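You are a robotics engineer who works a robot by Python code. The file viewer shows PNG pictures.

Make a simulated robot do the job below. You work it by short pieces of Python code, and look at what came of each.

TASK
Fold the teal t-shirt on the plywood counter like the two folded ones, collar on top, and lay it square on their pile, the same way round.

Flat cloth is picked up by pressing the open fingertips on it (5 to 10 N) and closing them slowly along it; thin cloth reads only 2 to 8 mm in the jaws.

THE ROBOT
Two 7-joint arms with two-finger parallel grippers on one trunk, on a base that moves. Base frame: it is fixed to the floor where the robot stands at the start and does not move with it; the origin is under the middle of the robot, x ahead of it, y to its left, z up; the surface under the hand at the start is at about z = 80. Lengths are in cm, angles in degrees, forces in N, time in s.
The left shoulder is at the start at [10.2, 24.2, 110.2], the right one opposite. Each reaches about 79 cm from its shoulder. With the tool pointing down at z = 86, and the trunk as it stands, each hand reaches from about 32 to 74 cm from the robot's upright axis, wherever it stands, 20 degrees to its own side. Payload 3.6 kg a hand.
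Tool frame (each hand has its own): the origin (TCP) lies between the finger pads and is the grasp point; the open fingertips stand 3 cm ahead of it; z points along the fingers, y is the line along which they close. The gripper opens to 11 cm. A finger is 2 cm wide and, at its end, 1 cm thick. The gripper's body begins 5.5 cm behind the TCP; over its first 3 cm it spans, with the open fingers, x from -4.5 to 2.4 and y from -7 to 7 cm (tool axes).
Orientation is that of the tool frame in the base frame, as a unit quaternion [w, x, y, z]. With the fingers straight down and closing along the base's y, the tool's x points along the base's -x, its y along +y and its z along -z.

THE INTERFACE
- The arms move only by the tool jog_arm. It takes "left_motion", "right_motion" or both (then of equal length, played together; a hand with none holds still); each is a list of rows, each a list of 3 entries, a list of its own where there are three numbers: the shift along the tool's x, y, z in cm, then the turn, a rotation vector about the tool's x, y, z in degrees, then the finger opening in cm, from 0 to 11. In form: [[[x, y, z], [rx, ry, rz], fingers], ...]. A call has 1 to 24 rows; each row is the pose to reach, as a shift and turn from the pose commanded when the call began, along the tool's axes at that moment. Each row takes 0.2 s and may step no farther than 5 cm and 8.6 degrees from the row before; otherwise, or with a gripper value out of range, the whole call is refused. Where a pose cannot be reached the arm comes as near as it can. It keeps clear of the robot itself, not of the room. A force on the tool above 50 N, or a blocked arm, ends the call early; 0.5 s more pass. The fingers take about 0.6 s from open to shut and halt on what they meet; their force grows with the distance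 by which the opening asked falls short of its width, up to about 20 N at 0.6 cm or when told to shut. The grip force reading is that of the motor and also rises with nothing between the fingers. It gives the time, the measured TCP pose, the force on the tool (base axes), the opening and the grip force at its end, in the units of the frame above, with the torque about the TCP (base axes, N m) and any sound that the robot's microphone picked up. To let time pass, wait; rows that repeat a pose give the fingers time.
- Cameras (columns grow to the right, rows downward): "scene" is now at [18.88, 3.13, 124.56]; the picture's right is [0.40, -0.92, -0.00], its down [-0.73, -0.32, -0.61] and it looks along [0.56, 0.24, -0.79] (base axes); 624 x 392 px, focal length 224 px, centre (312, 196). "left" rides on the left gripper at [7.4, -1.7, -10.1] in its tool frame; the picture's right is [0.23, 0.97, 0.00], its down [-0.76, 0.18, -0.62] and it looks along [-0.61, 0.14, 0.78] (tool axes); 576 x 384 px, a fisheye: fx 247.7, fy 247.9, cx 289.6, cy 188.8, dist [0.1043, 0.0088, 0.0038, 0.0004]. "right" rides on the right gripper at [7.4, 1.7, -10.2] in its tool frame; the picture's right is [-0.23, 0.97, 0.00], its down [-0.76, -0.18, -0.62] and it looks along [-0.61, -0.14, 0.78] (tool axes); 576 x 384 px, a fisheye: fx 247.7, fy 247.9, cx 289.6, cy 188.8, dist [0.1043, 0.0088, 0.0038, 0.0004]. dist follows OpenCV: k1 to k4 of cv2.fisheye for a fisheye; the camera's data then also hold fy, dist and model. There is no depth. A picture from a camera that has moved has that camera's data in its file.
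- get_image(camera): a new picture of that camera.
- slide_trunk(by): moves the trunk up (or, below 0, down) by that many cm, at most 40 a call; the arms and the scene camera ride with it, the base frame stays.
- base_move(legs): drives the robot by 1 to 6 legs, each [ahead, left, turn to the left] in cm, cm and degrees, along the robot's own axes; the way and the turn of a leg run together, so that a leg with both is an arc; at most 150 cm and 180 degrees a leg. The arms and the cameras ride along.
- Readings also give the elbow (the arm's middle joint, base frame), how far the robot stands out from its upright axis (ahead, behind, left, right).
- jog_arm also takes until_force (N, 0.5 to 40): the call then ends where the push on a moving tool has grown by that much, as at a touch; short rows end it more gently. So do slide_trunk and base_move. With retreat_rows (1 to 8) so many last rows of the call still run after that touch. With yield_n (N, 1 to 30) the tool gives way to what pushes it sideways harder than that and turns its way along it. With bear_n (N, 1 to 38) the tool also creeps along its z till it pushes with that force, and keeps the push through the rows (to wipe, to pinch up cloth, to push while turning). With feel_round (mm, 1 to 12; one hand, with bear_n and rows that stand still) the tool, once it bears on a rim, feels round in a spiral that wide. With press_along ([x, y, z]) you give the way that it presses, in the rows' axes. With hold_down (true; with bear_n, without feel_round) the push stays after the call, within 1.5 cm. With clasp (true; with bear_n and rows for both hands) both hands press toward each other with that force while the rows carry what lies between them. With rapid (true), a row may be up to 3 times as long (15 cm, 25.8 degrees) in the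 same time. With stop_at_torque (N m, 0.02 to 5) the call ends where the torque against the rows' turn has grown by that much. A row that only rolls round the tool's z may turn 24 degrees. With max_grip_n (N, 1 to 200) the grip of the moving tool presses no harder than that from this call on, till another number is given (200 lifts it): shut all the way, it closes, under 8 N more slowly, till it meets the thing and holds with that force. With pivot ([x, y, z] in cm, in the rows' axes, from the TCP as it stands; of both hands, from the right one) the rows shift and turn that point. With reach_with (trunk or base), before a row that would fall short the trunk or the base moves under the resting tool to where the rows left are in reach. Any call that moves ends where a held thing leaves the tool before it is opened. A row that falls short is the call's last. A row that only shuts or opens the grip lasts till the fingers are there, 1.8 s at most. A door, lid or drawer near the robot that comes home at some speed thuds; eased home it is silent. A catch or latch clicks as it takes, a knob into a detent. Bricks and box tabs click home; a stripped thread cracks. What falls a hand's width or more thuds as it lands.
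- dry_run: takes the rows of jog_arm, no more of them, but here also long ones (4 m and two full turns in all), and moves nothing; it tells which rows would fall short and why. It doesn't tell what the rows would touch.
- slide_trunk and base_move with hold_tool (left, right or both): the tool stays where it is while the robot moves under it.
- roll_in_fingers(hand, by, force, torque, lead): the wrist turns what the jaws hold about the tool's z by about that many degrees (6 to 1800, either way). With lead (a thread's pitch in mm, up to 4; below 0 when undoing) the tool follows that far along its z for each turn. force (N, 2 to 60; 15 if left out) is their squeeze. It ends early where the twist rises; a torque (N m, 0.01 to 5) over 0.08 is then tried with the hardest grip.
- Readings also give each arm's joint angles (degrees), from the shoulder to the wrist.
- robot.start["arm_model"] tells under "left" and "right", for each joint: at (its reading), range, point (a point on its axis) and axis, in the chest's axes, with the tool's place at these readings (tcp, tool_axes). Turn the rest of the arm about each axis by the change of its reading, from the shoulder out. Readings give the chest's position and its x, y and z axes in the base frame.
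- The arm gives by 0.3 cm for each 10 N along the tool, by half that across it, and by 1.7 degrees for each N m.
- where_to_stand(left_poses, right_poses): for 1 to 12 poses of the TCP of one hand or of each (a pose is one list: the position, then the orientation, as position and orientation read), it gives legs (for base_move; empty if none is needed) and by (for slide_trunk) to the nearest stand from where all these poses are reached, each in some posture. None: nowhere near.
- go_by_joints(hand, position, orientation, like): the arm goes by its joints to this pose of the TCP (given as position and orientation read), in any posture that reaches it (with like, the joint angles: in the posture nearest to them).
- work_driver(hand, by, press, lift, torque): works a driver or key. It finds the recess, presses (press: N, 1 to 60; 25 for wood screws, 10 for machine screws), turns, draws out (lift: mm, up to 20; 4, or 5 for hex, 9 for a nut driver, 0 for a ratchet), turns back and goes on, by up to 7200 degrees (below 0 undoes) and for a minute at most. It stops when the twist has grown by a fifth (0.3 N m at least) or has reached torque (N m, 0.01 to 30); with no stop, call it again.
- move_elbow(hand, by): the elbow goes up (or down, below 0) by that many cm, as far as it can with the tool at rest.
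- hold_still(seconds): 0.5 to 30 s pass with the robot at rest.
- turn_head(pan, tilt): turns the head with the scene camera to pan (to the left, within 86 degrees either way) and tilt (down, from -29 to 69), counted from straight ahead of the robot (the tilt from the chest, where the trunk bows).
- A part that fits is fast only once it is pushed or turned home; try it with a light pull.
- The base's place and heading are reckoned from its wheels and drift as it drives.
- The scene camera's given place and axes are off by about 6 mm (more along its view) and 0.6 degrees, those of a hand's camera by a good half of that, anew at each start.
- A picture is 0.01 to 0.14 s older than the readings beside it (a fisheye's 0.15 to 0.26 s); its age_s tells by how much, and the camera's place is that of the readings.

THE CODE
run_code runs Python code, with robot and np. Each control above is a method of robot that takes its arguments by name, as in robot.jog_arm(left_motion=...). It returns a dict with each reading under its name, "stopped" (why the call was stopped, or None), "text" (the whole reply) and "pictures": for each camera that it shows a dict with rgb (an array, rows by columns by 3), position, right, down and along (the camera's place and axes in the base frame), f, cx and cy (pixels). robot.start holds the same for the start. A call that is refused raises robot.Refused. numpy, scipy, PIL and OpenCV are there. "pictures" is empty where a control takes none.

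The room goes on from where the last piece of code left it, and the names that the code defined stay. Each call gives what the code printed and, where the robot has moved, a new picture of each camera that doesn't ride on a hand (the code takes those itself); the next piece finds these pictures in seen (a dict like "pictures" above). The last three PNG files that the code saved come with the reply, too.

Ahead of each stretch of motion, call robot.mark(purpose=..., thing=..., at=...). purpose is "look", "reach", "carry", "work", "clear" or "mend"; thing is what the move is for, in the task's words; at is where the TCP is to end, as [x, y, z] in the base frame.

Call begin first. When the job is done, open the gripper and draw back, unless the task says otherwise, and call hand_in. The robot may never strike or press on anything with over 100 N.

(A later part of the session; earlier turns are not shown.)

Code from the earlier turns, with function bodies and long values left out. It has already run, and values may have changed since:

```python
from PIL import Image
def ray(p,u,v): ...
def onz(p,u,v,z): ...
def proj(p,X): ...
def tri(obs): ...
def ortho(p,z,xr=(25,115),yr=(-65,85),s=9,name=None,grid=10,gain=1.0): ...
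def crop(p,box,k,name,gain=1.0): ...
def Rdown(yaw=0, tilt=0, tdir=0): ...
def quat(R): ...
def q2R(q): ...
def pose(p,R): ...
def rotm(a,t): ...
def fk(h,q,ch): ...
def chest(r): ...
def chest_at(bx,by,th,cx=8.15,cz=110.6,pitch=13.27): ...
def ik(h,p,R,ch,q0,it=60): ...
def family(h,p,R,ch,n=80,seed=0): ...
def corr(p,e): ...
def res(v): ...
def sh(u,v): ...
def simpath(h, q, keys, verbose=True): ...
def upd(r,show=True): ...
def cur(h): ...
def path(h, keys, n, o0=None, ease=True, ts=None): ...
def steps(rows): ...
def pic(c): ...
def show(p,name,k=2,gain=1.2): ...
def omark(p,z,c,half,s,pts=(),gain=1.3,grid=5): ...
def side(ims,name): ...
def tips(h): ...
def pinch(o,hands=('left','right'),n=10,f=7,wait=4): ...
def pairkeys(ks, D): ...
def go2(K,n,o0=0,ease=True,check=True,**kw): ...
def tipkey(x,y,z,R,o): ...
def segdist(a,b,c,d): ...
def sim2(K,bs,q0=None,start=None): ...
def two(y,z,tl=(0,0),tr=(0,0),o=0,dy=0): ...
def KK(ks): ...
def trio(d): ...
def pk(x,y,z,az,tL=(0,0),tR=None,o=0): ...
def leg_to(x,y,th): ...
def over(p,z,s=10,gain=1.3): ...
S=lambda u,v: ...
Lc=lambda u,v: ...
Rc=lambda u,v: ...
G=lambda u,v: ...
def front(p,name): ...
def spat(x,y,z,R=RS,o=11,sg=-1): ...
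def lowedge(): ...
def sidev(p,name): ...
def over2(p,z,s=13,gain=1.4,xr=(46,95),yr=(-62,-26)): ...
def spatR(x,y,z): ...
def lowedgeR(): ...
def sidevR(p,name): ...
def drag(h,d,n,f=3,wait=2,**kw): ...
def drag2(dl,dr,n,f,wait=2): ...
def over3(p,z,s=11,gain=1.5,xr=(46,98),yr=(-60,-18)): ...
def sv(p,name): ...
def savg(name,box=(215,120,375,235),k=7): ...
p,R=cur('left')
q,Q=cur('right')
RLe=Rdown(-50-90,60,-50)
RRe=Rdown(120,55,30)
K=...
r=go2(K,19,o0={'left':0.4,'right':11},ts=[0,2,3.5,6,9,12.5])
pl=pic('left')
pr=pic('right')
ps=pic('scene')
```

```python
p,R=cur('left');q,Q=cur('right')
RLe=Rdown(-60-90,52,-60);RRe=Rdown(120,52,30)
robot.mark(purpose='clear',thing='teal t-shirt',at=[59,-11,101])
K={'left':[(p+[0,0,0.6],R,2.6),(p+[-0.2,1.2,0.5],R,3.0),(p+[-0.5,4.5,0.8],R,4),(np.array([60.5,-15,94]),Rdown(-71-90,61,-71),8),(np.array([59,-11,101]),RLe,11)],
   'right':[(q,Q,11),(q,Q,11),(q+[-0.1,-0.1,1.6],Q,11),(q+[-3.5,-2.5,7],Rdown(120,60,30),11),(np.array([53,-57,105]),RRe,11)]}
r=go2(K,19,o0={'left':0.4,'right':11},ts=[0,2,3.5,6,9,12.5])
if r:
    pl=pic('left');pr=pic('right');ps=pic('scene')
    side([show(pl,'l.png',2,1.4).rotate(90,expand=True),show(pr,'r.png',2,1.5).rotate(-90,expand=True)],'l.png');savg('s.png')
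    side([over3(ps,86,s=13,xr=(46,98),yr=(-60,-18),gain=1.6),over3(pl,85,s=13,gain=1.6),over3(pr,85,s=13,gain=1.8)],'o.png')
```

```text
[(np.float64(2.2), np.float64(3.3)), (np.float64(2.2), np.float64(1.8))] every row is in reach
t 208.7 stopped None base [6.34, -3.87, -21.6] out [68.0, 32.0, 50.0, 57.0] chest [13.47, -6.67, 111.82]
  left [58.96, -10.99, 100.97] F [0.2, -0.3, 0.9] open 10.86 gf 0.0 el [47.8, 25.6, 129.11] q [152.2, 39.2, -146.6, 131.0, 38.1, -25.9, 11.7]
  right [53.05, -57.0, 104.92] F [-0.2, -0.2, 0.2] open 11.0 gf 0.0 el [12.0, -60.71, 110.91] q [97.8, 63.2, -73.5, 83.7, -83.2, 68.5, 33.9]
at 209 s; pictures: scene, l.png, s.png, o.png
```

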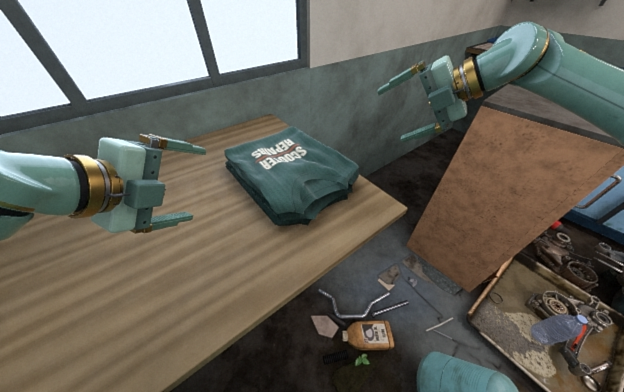

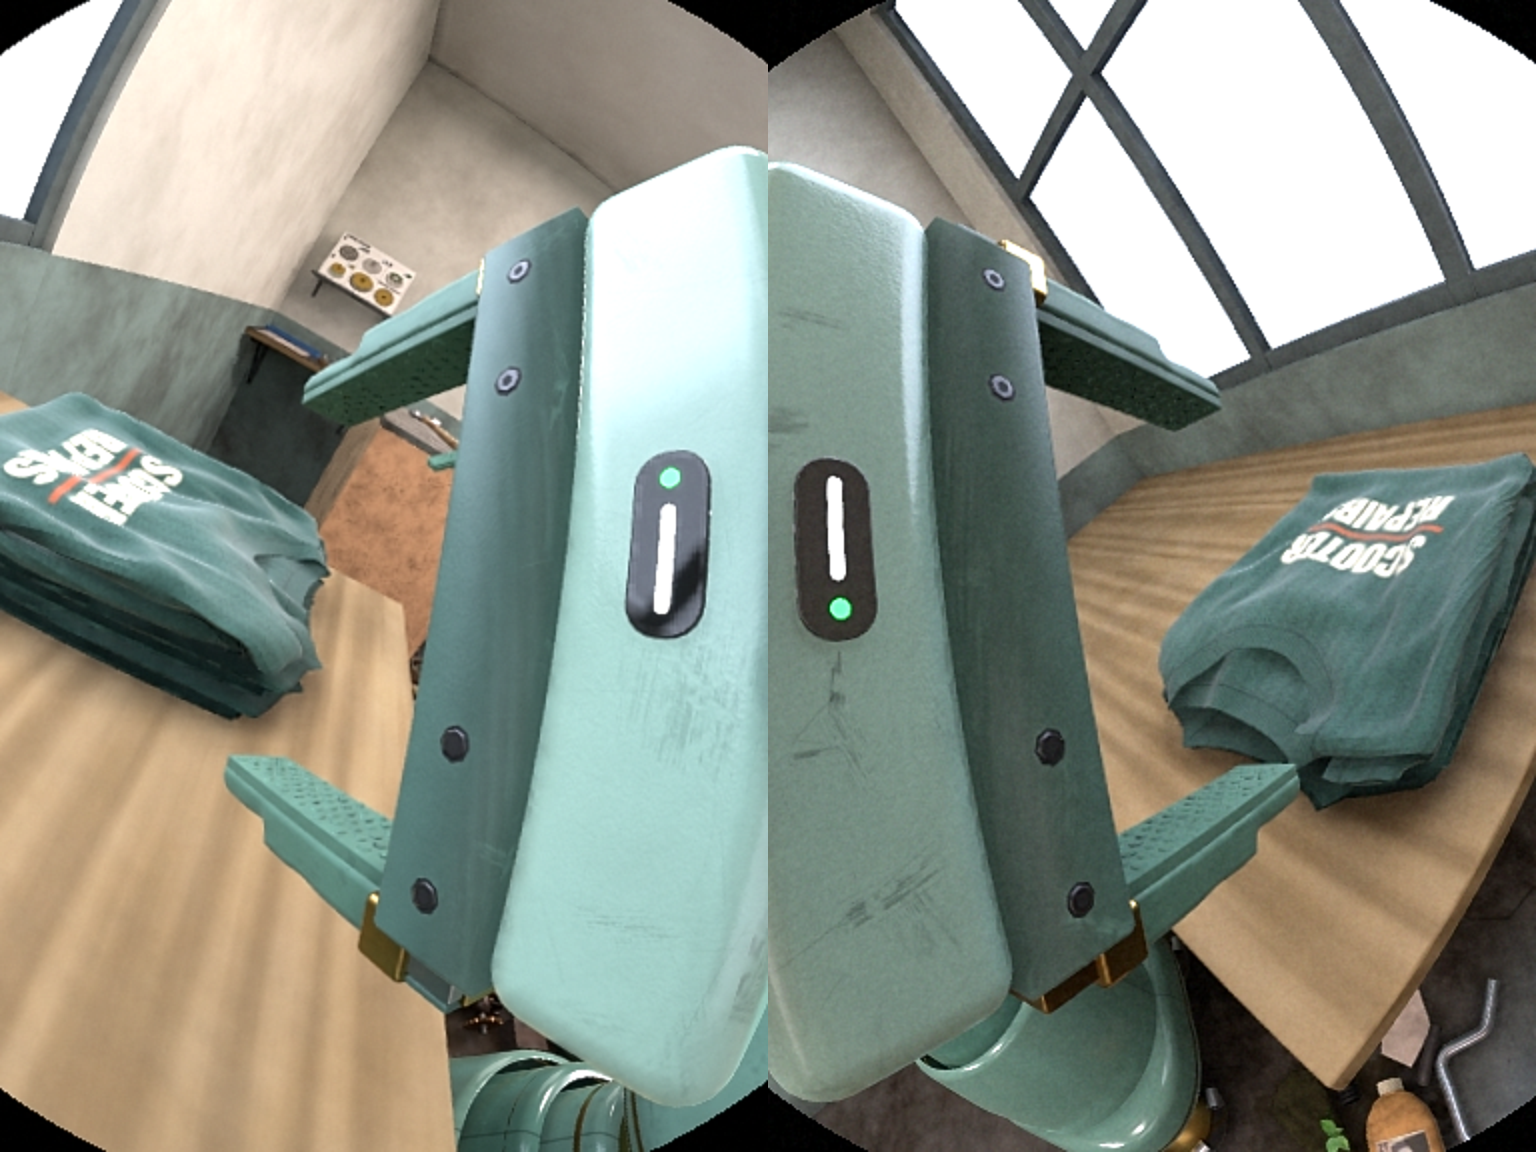

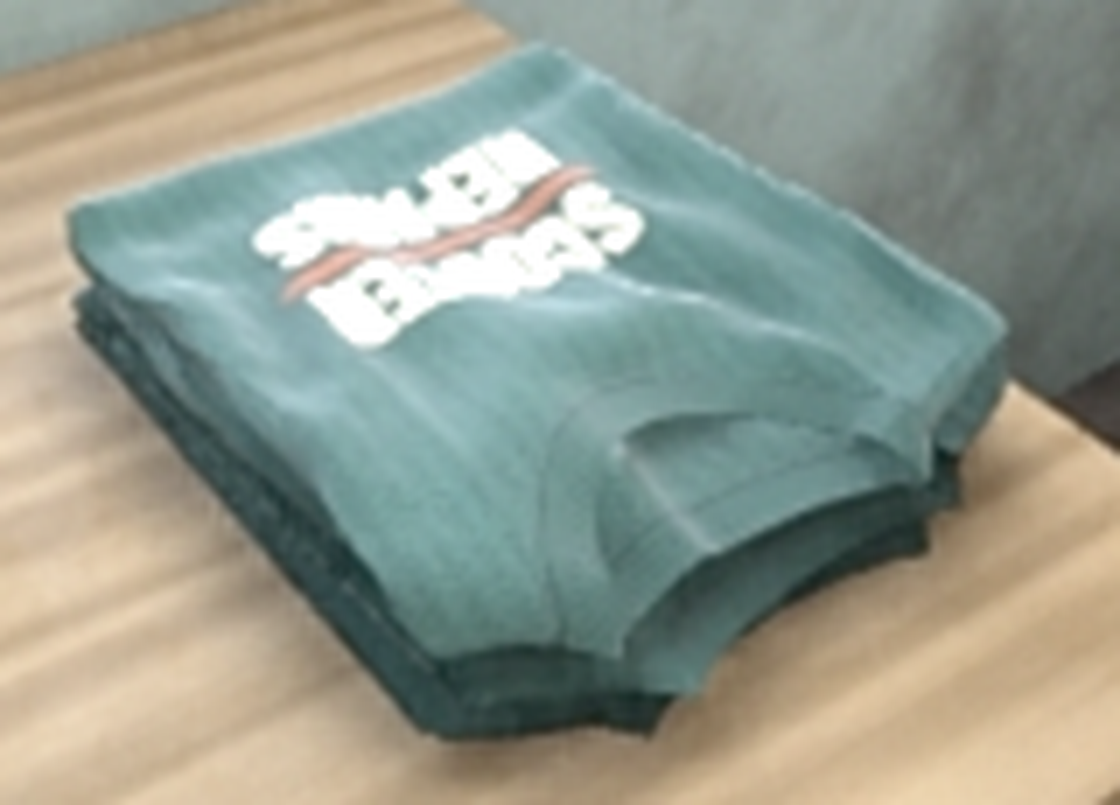

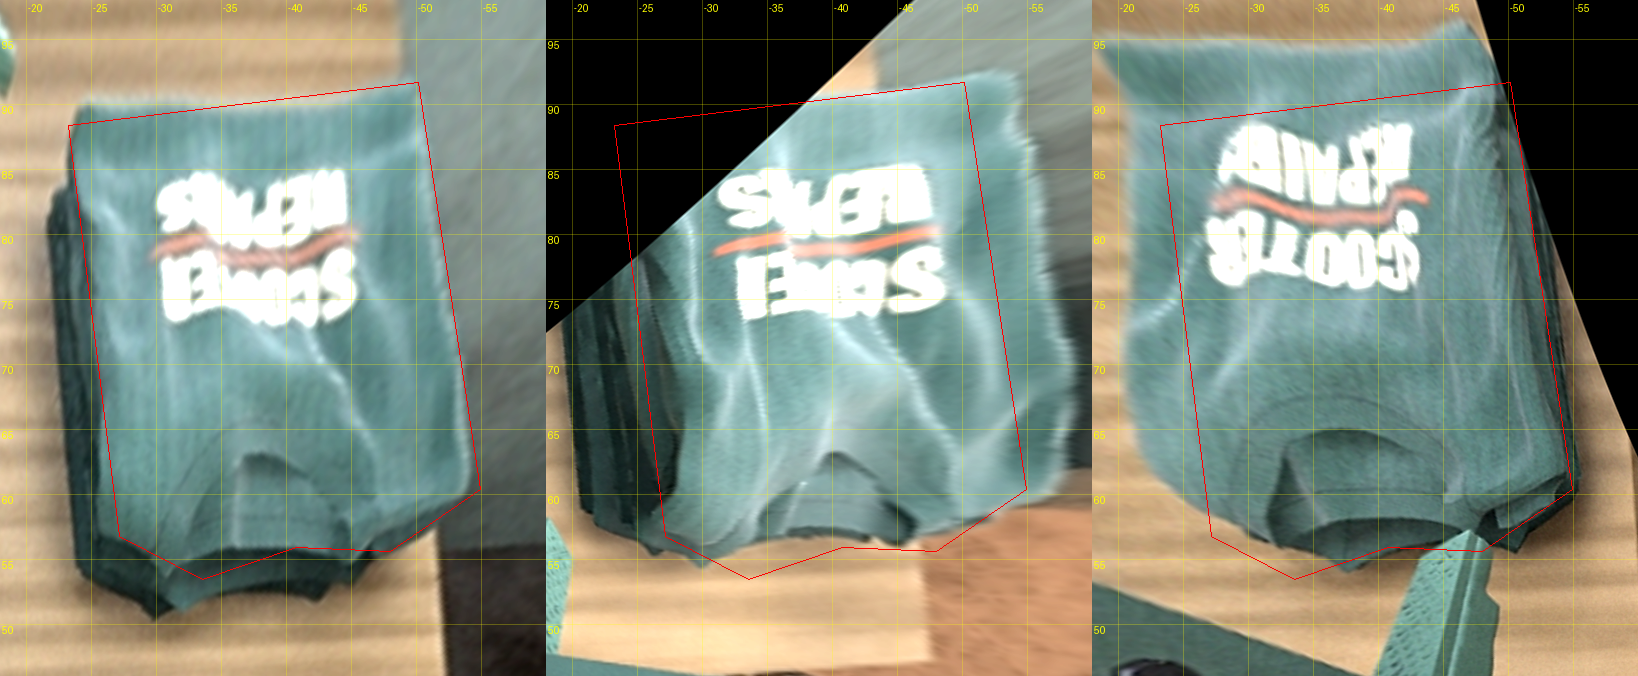

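```python
side([over3(p_,87,s=13,gain=1.6) for p_ in (ps,pl,pr)],'o.png')
Image.fromarray(np.clip(255*(pl['rgb']/255.)**0.7*1.2,0,255).astype(np.uint8)).crop((190,0,400,190)).resize((1050,950),Image.BICUBIC).rotate(90,expand=True).save('l.png')
Image.fromarray(np.clip(255*(pr['rgb']/255.)**0.7*1.35,0,255).astype(np.uint8)).crop((210,0,430,210)).resize((1100,1050),Image.BICUBIC).rotate(-90,expand=True).save('r.png')
def R2(u,v): return ((v)/2,(768-(u-768))/2)   # from the rotated side-by-side view
def L2(u,v): return ((1152-v)/2,u/2)
def S2(u,v): return (215+u/7,120+v/7)
pts={'far right':[(ps,*S2(545,45)),(pl,*L2(78,393)),(pr,*R2(1522,455))],
 'far left':[(ps,*S2(72,207)),(pr,*R2(1313,477))],
 'near right':[(ps,*S2(1003,322)),(pl,*L2(318,522)),(pr,*R2(1432,752))],
 'near left':[(ps,*S2(420,660)),(pl,*L2(268,680)),(pr,*R2(1163,690))],
 'stripe R':[(ps,*S2(590,172)),(pl,*L2(138,449)),(pr,*R2(1442,528))],
 'stripe L':[(ps,*S2(285,296)),(pl,*L2(47,502)),(pr,*R2(1308,529))],
 'collar':[(ps,*S2(690,413)),(pl,*L2(254,553)),(pr,*R2(1255,648))]}
for k_,o_ in pts.items():
    X,e=tri([(p_,u-0.5,v-0.5) for p_,u,v in o_]);print(k_,np.round(X,1),e)
```

```text
far right [ 90.1 -49.1  87.1] [array([-0.1, -0.9]), array([ 2.6, -0.4]), array([4.9, 0.2])]
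far left [ 88.7 -24.1  87.5] [array([-0.7, -1.9]), array([ 2.4, -0.1])]
near right [ 60.5 -54.5  85.8] [array([ 1.4, -0.5]), array([ 2.2, -3.5]), array([5.2, 6.2])]
near left [ 58.  -26.3  83.9] [array([3.8, 1.7]), array([-1.4, -3.7]), array([-4. ,  1.7])]
stripe R [ 79.7 -45.5  86.4] [array([ 0.1, -1.2]), array([ 2.3, -1.2]), array([5.1, 1. ])]
stripe L [ 79.  -29.9  86. ] [array([ 0.2, -1.3]), array([ 5. , -2.7]), array([5.3, 1.2])]
collar [ 63.  -38.7  86.7] [array([-3.4, -1.1]), array([1.5, 3.6]), array([ 4.7, -2.3])]
at 209 s; pictures: o.png, l.png, r.png
```

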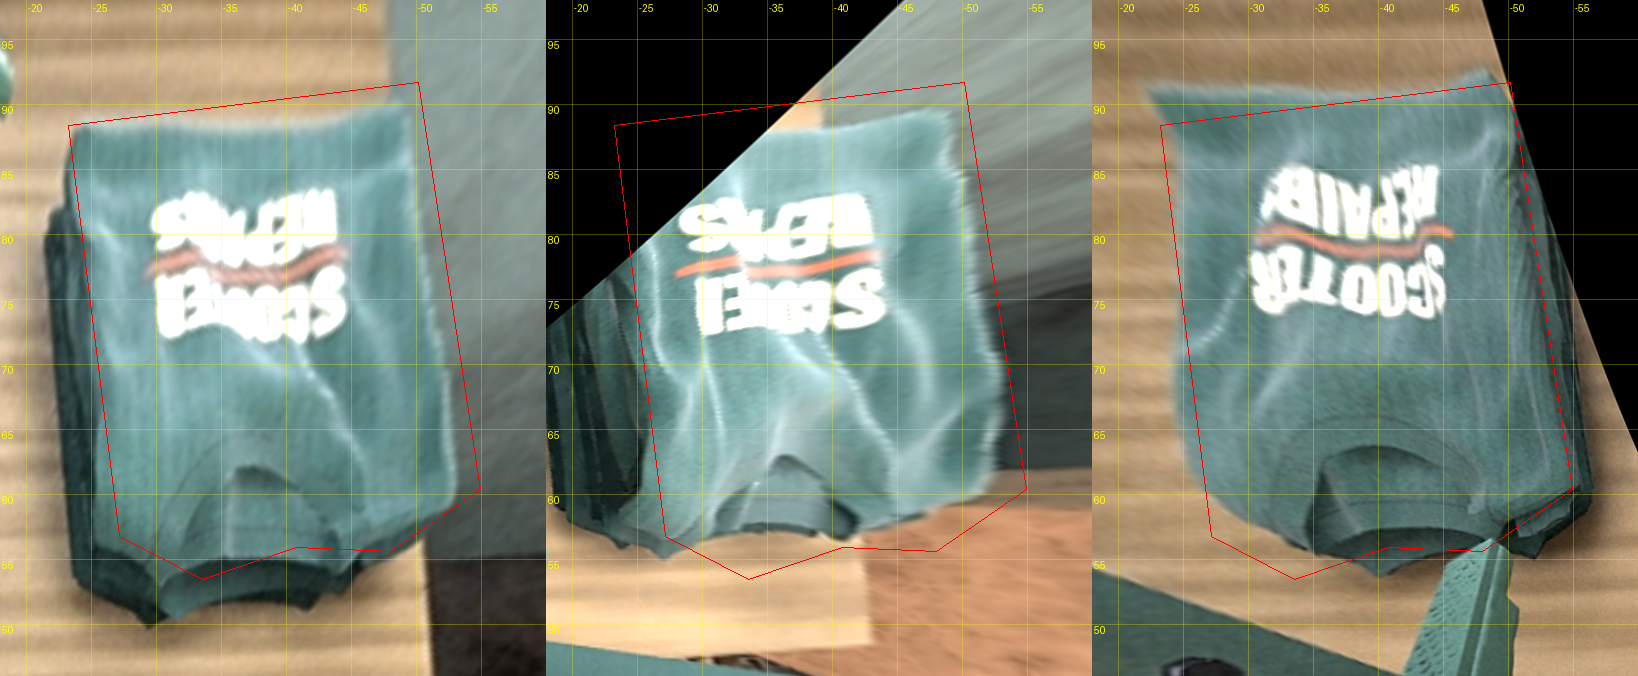

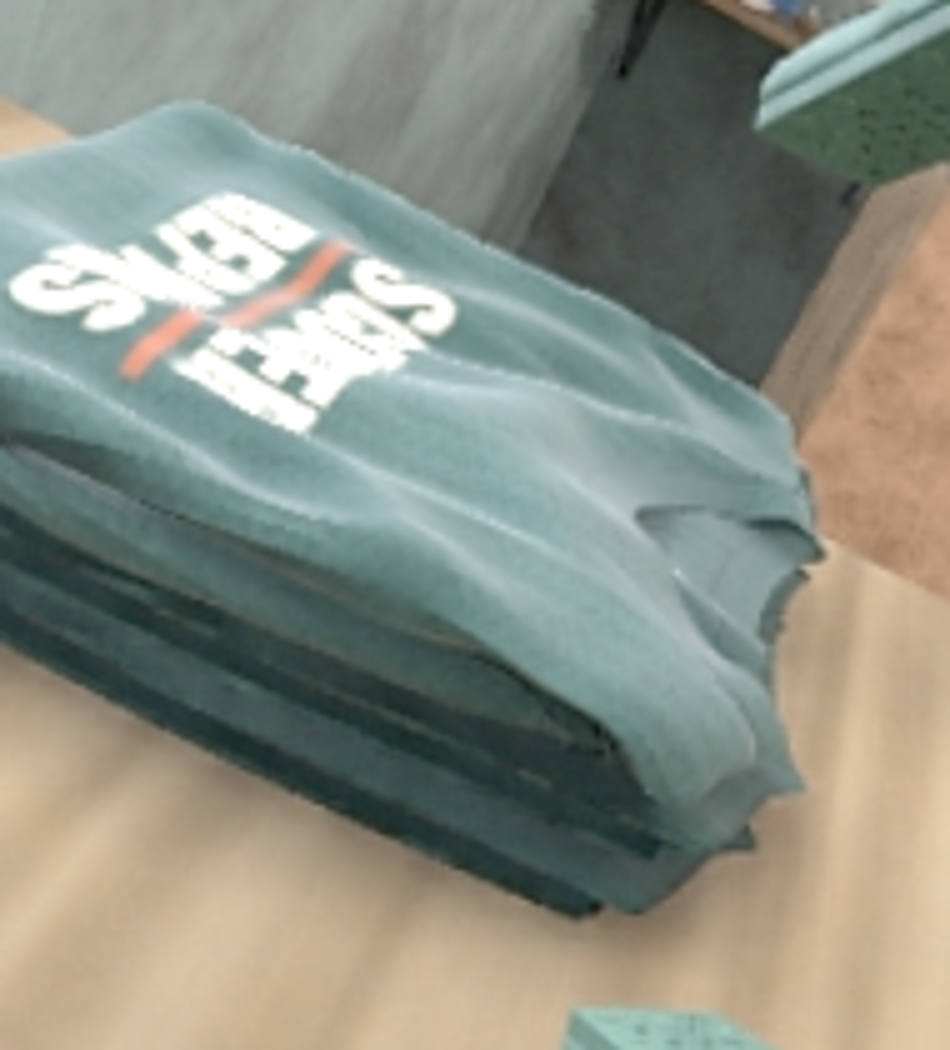

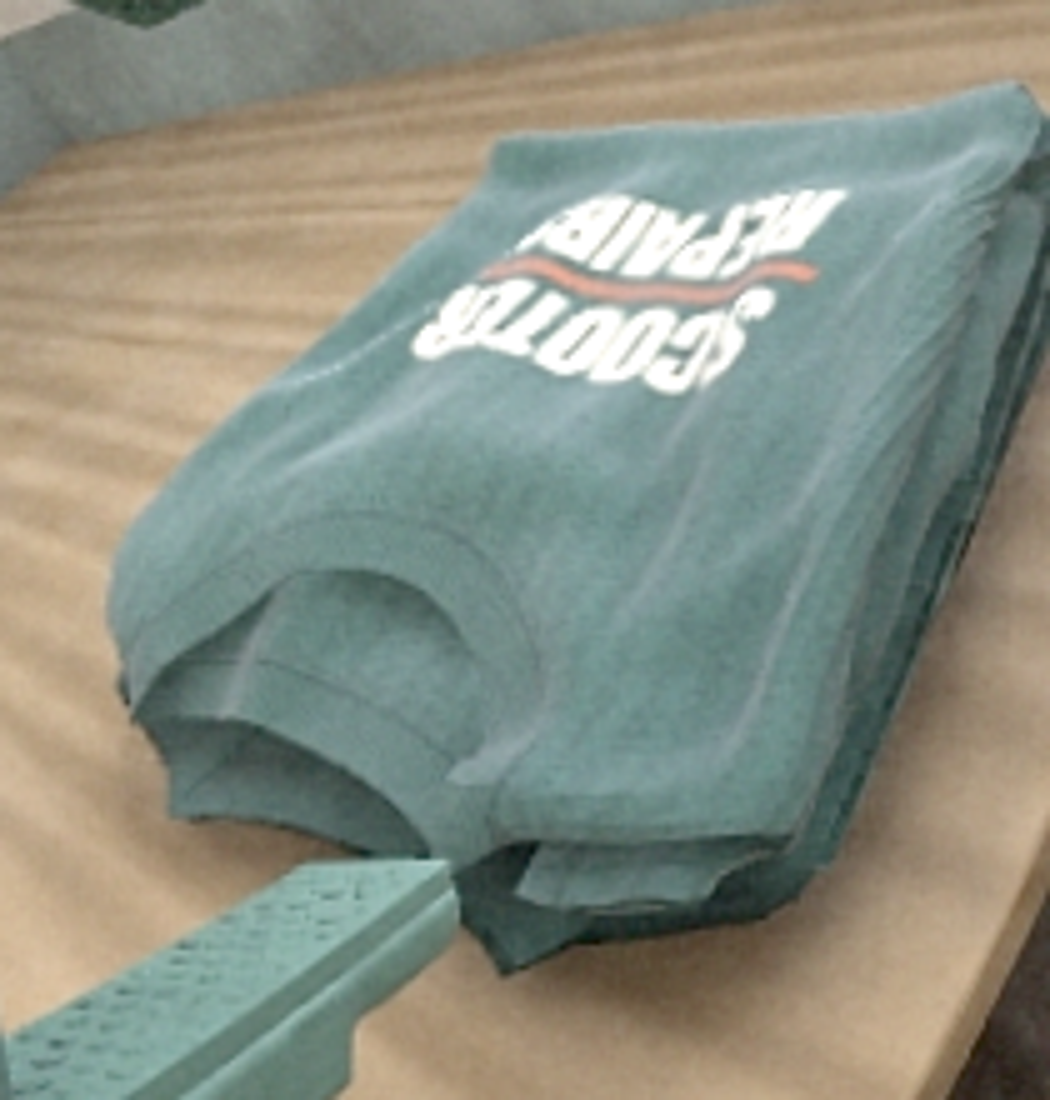

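Request:
hand_in()

```text
Handed in.
```

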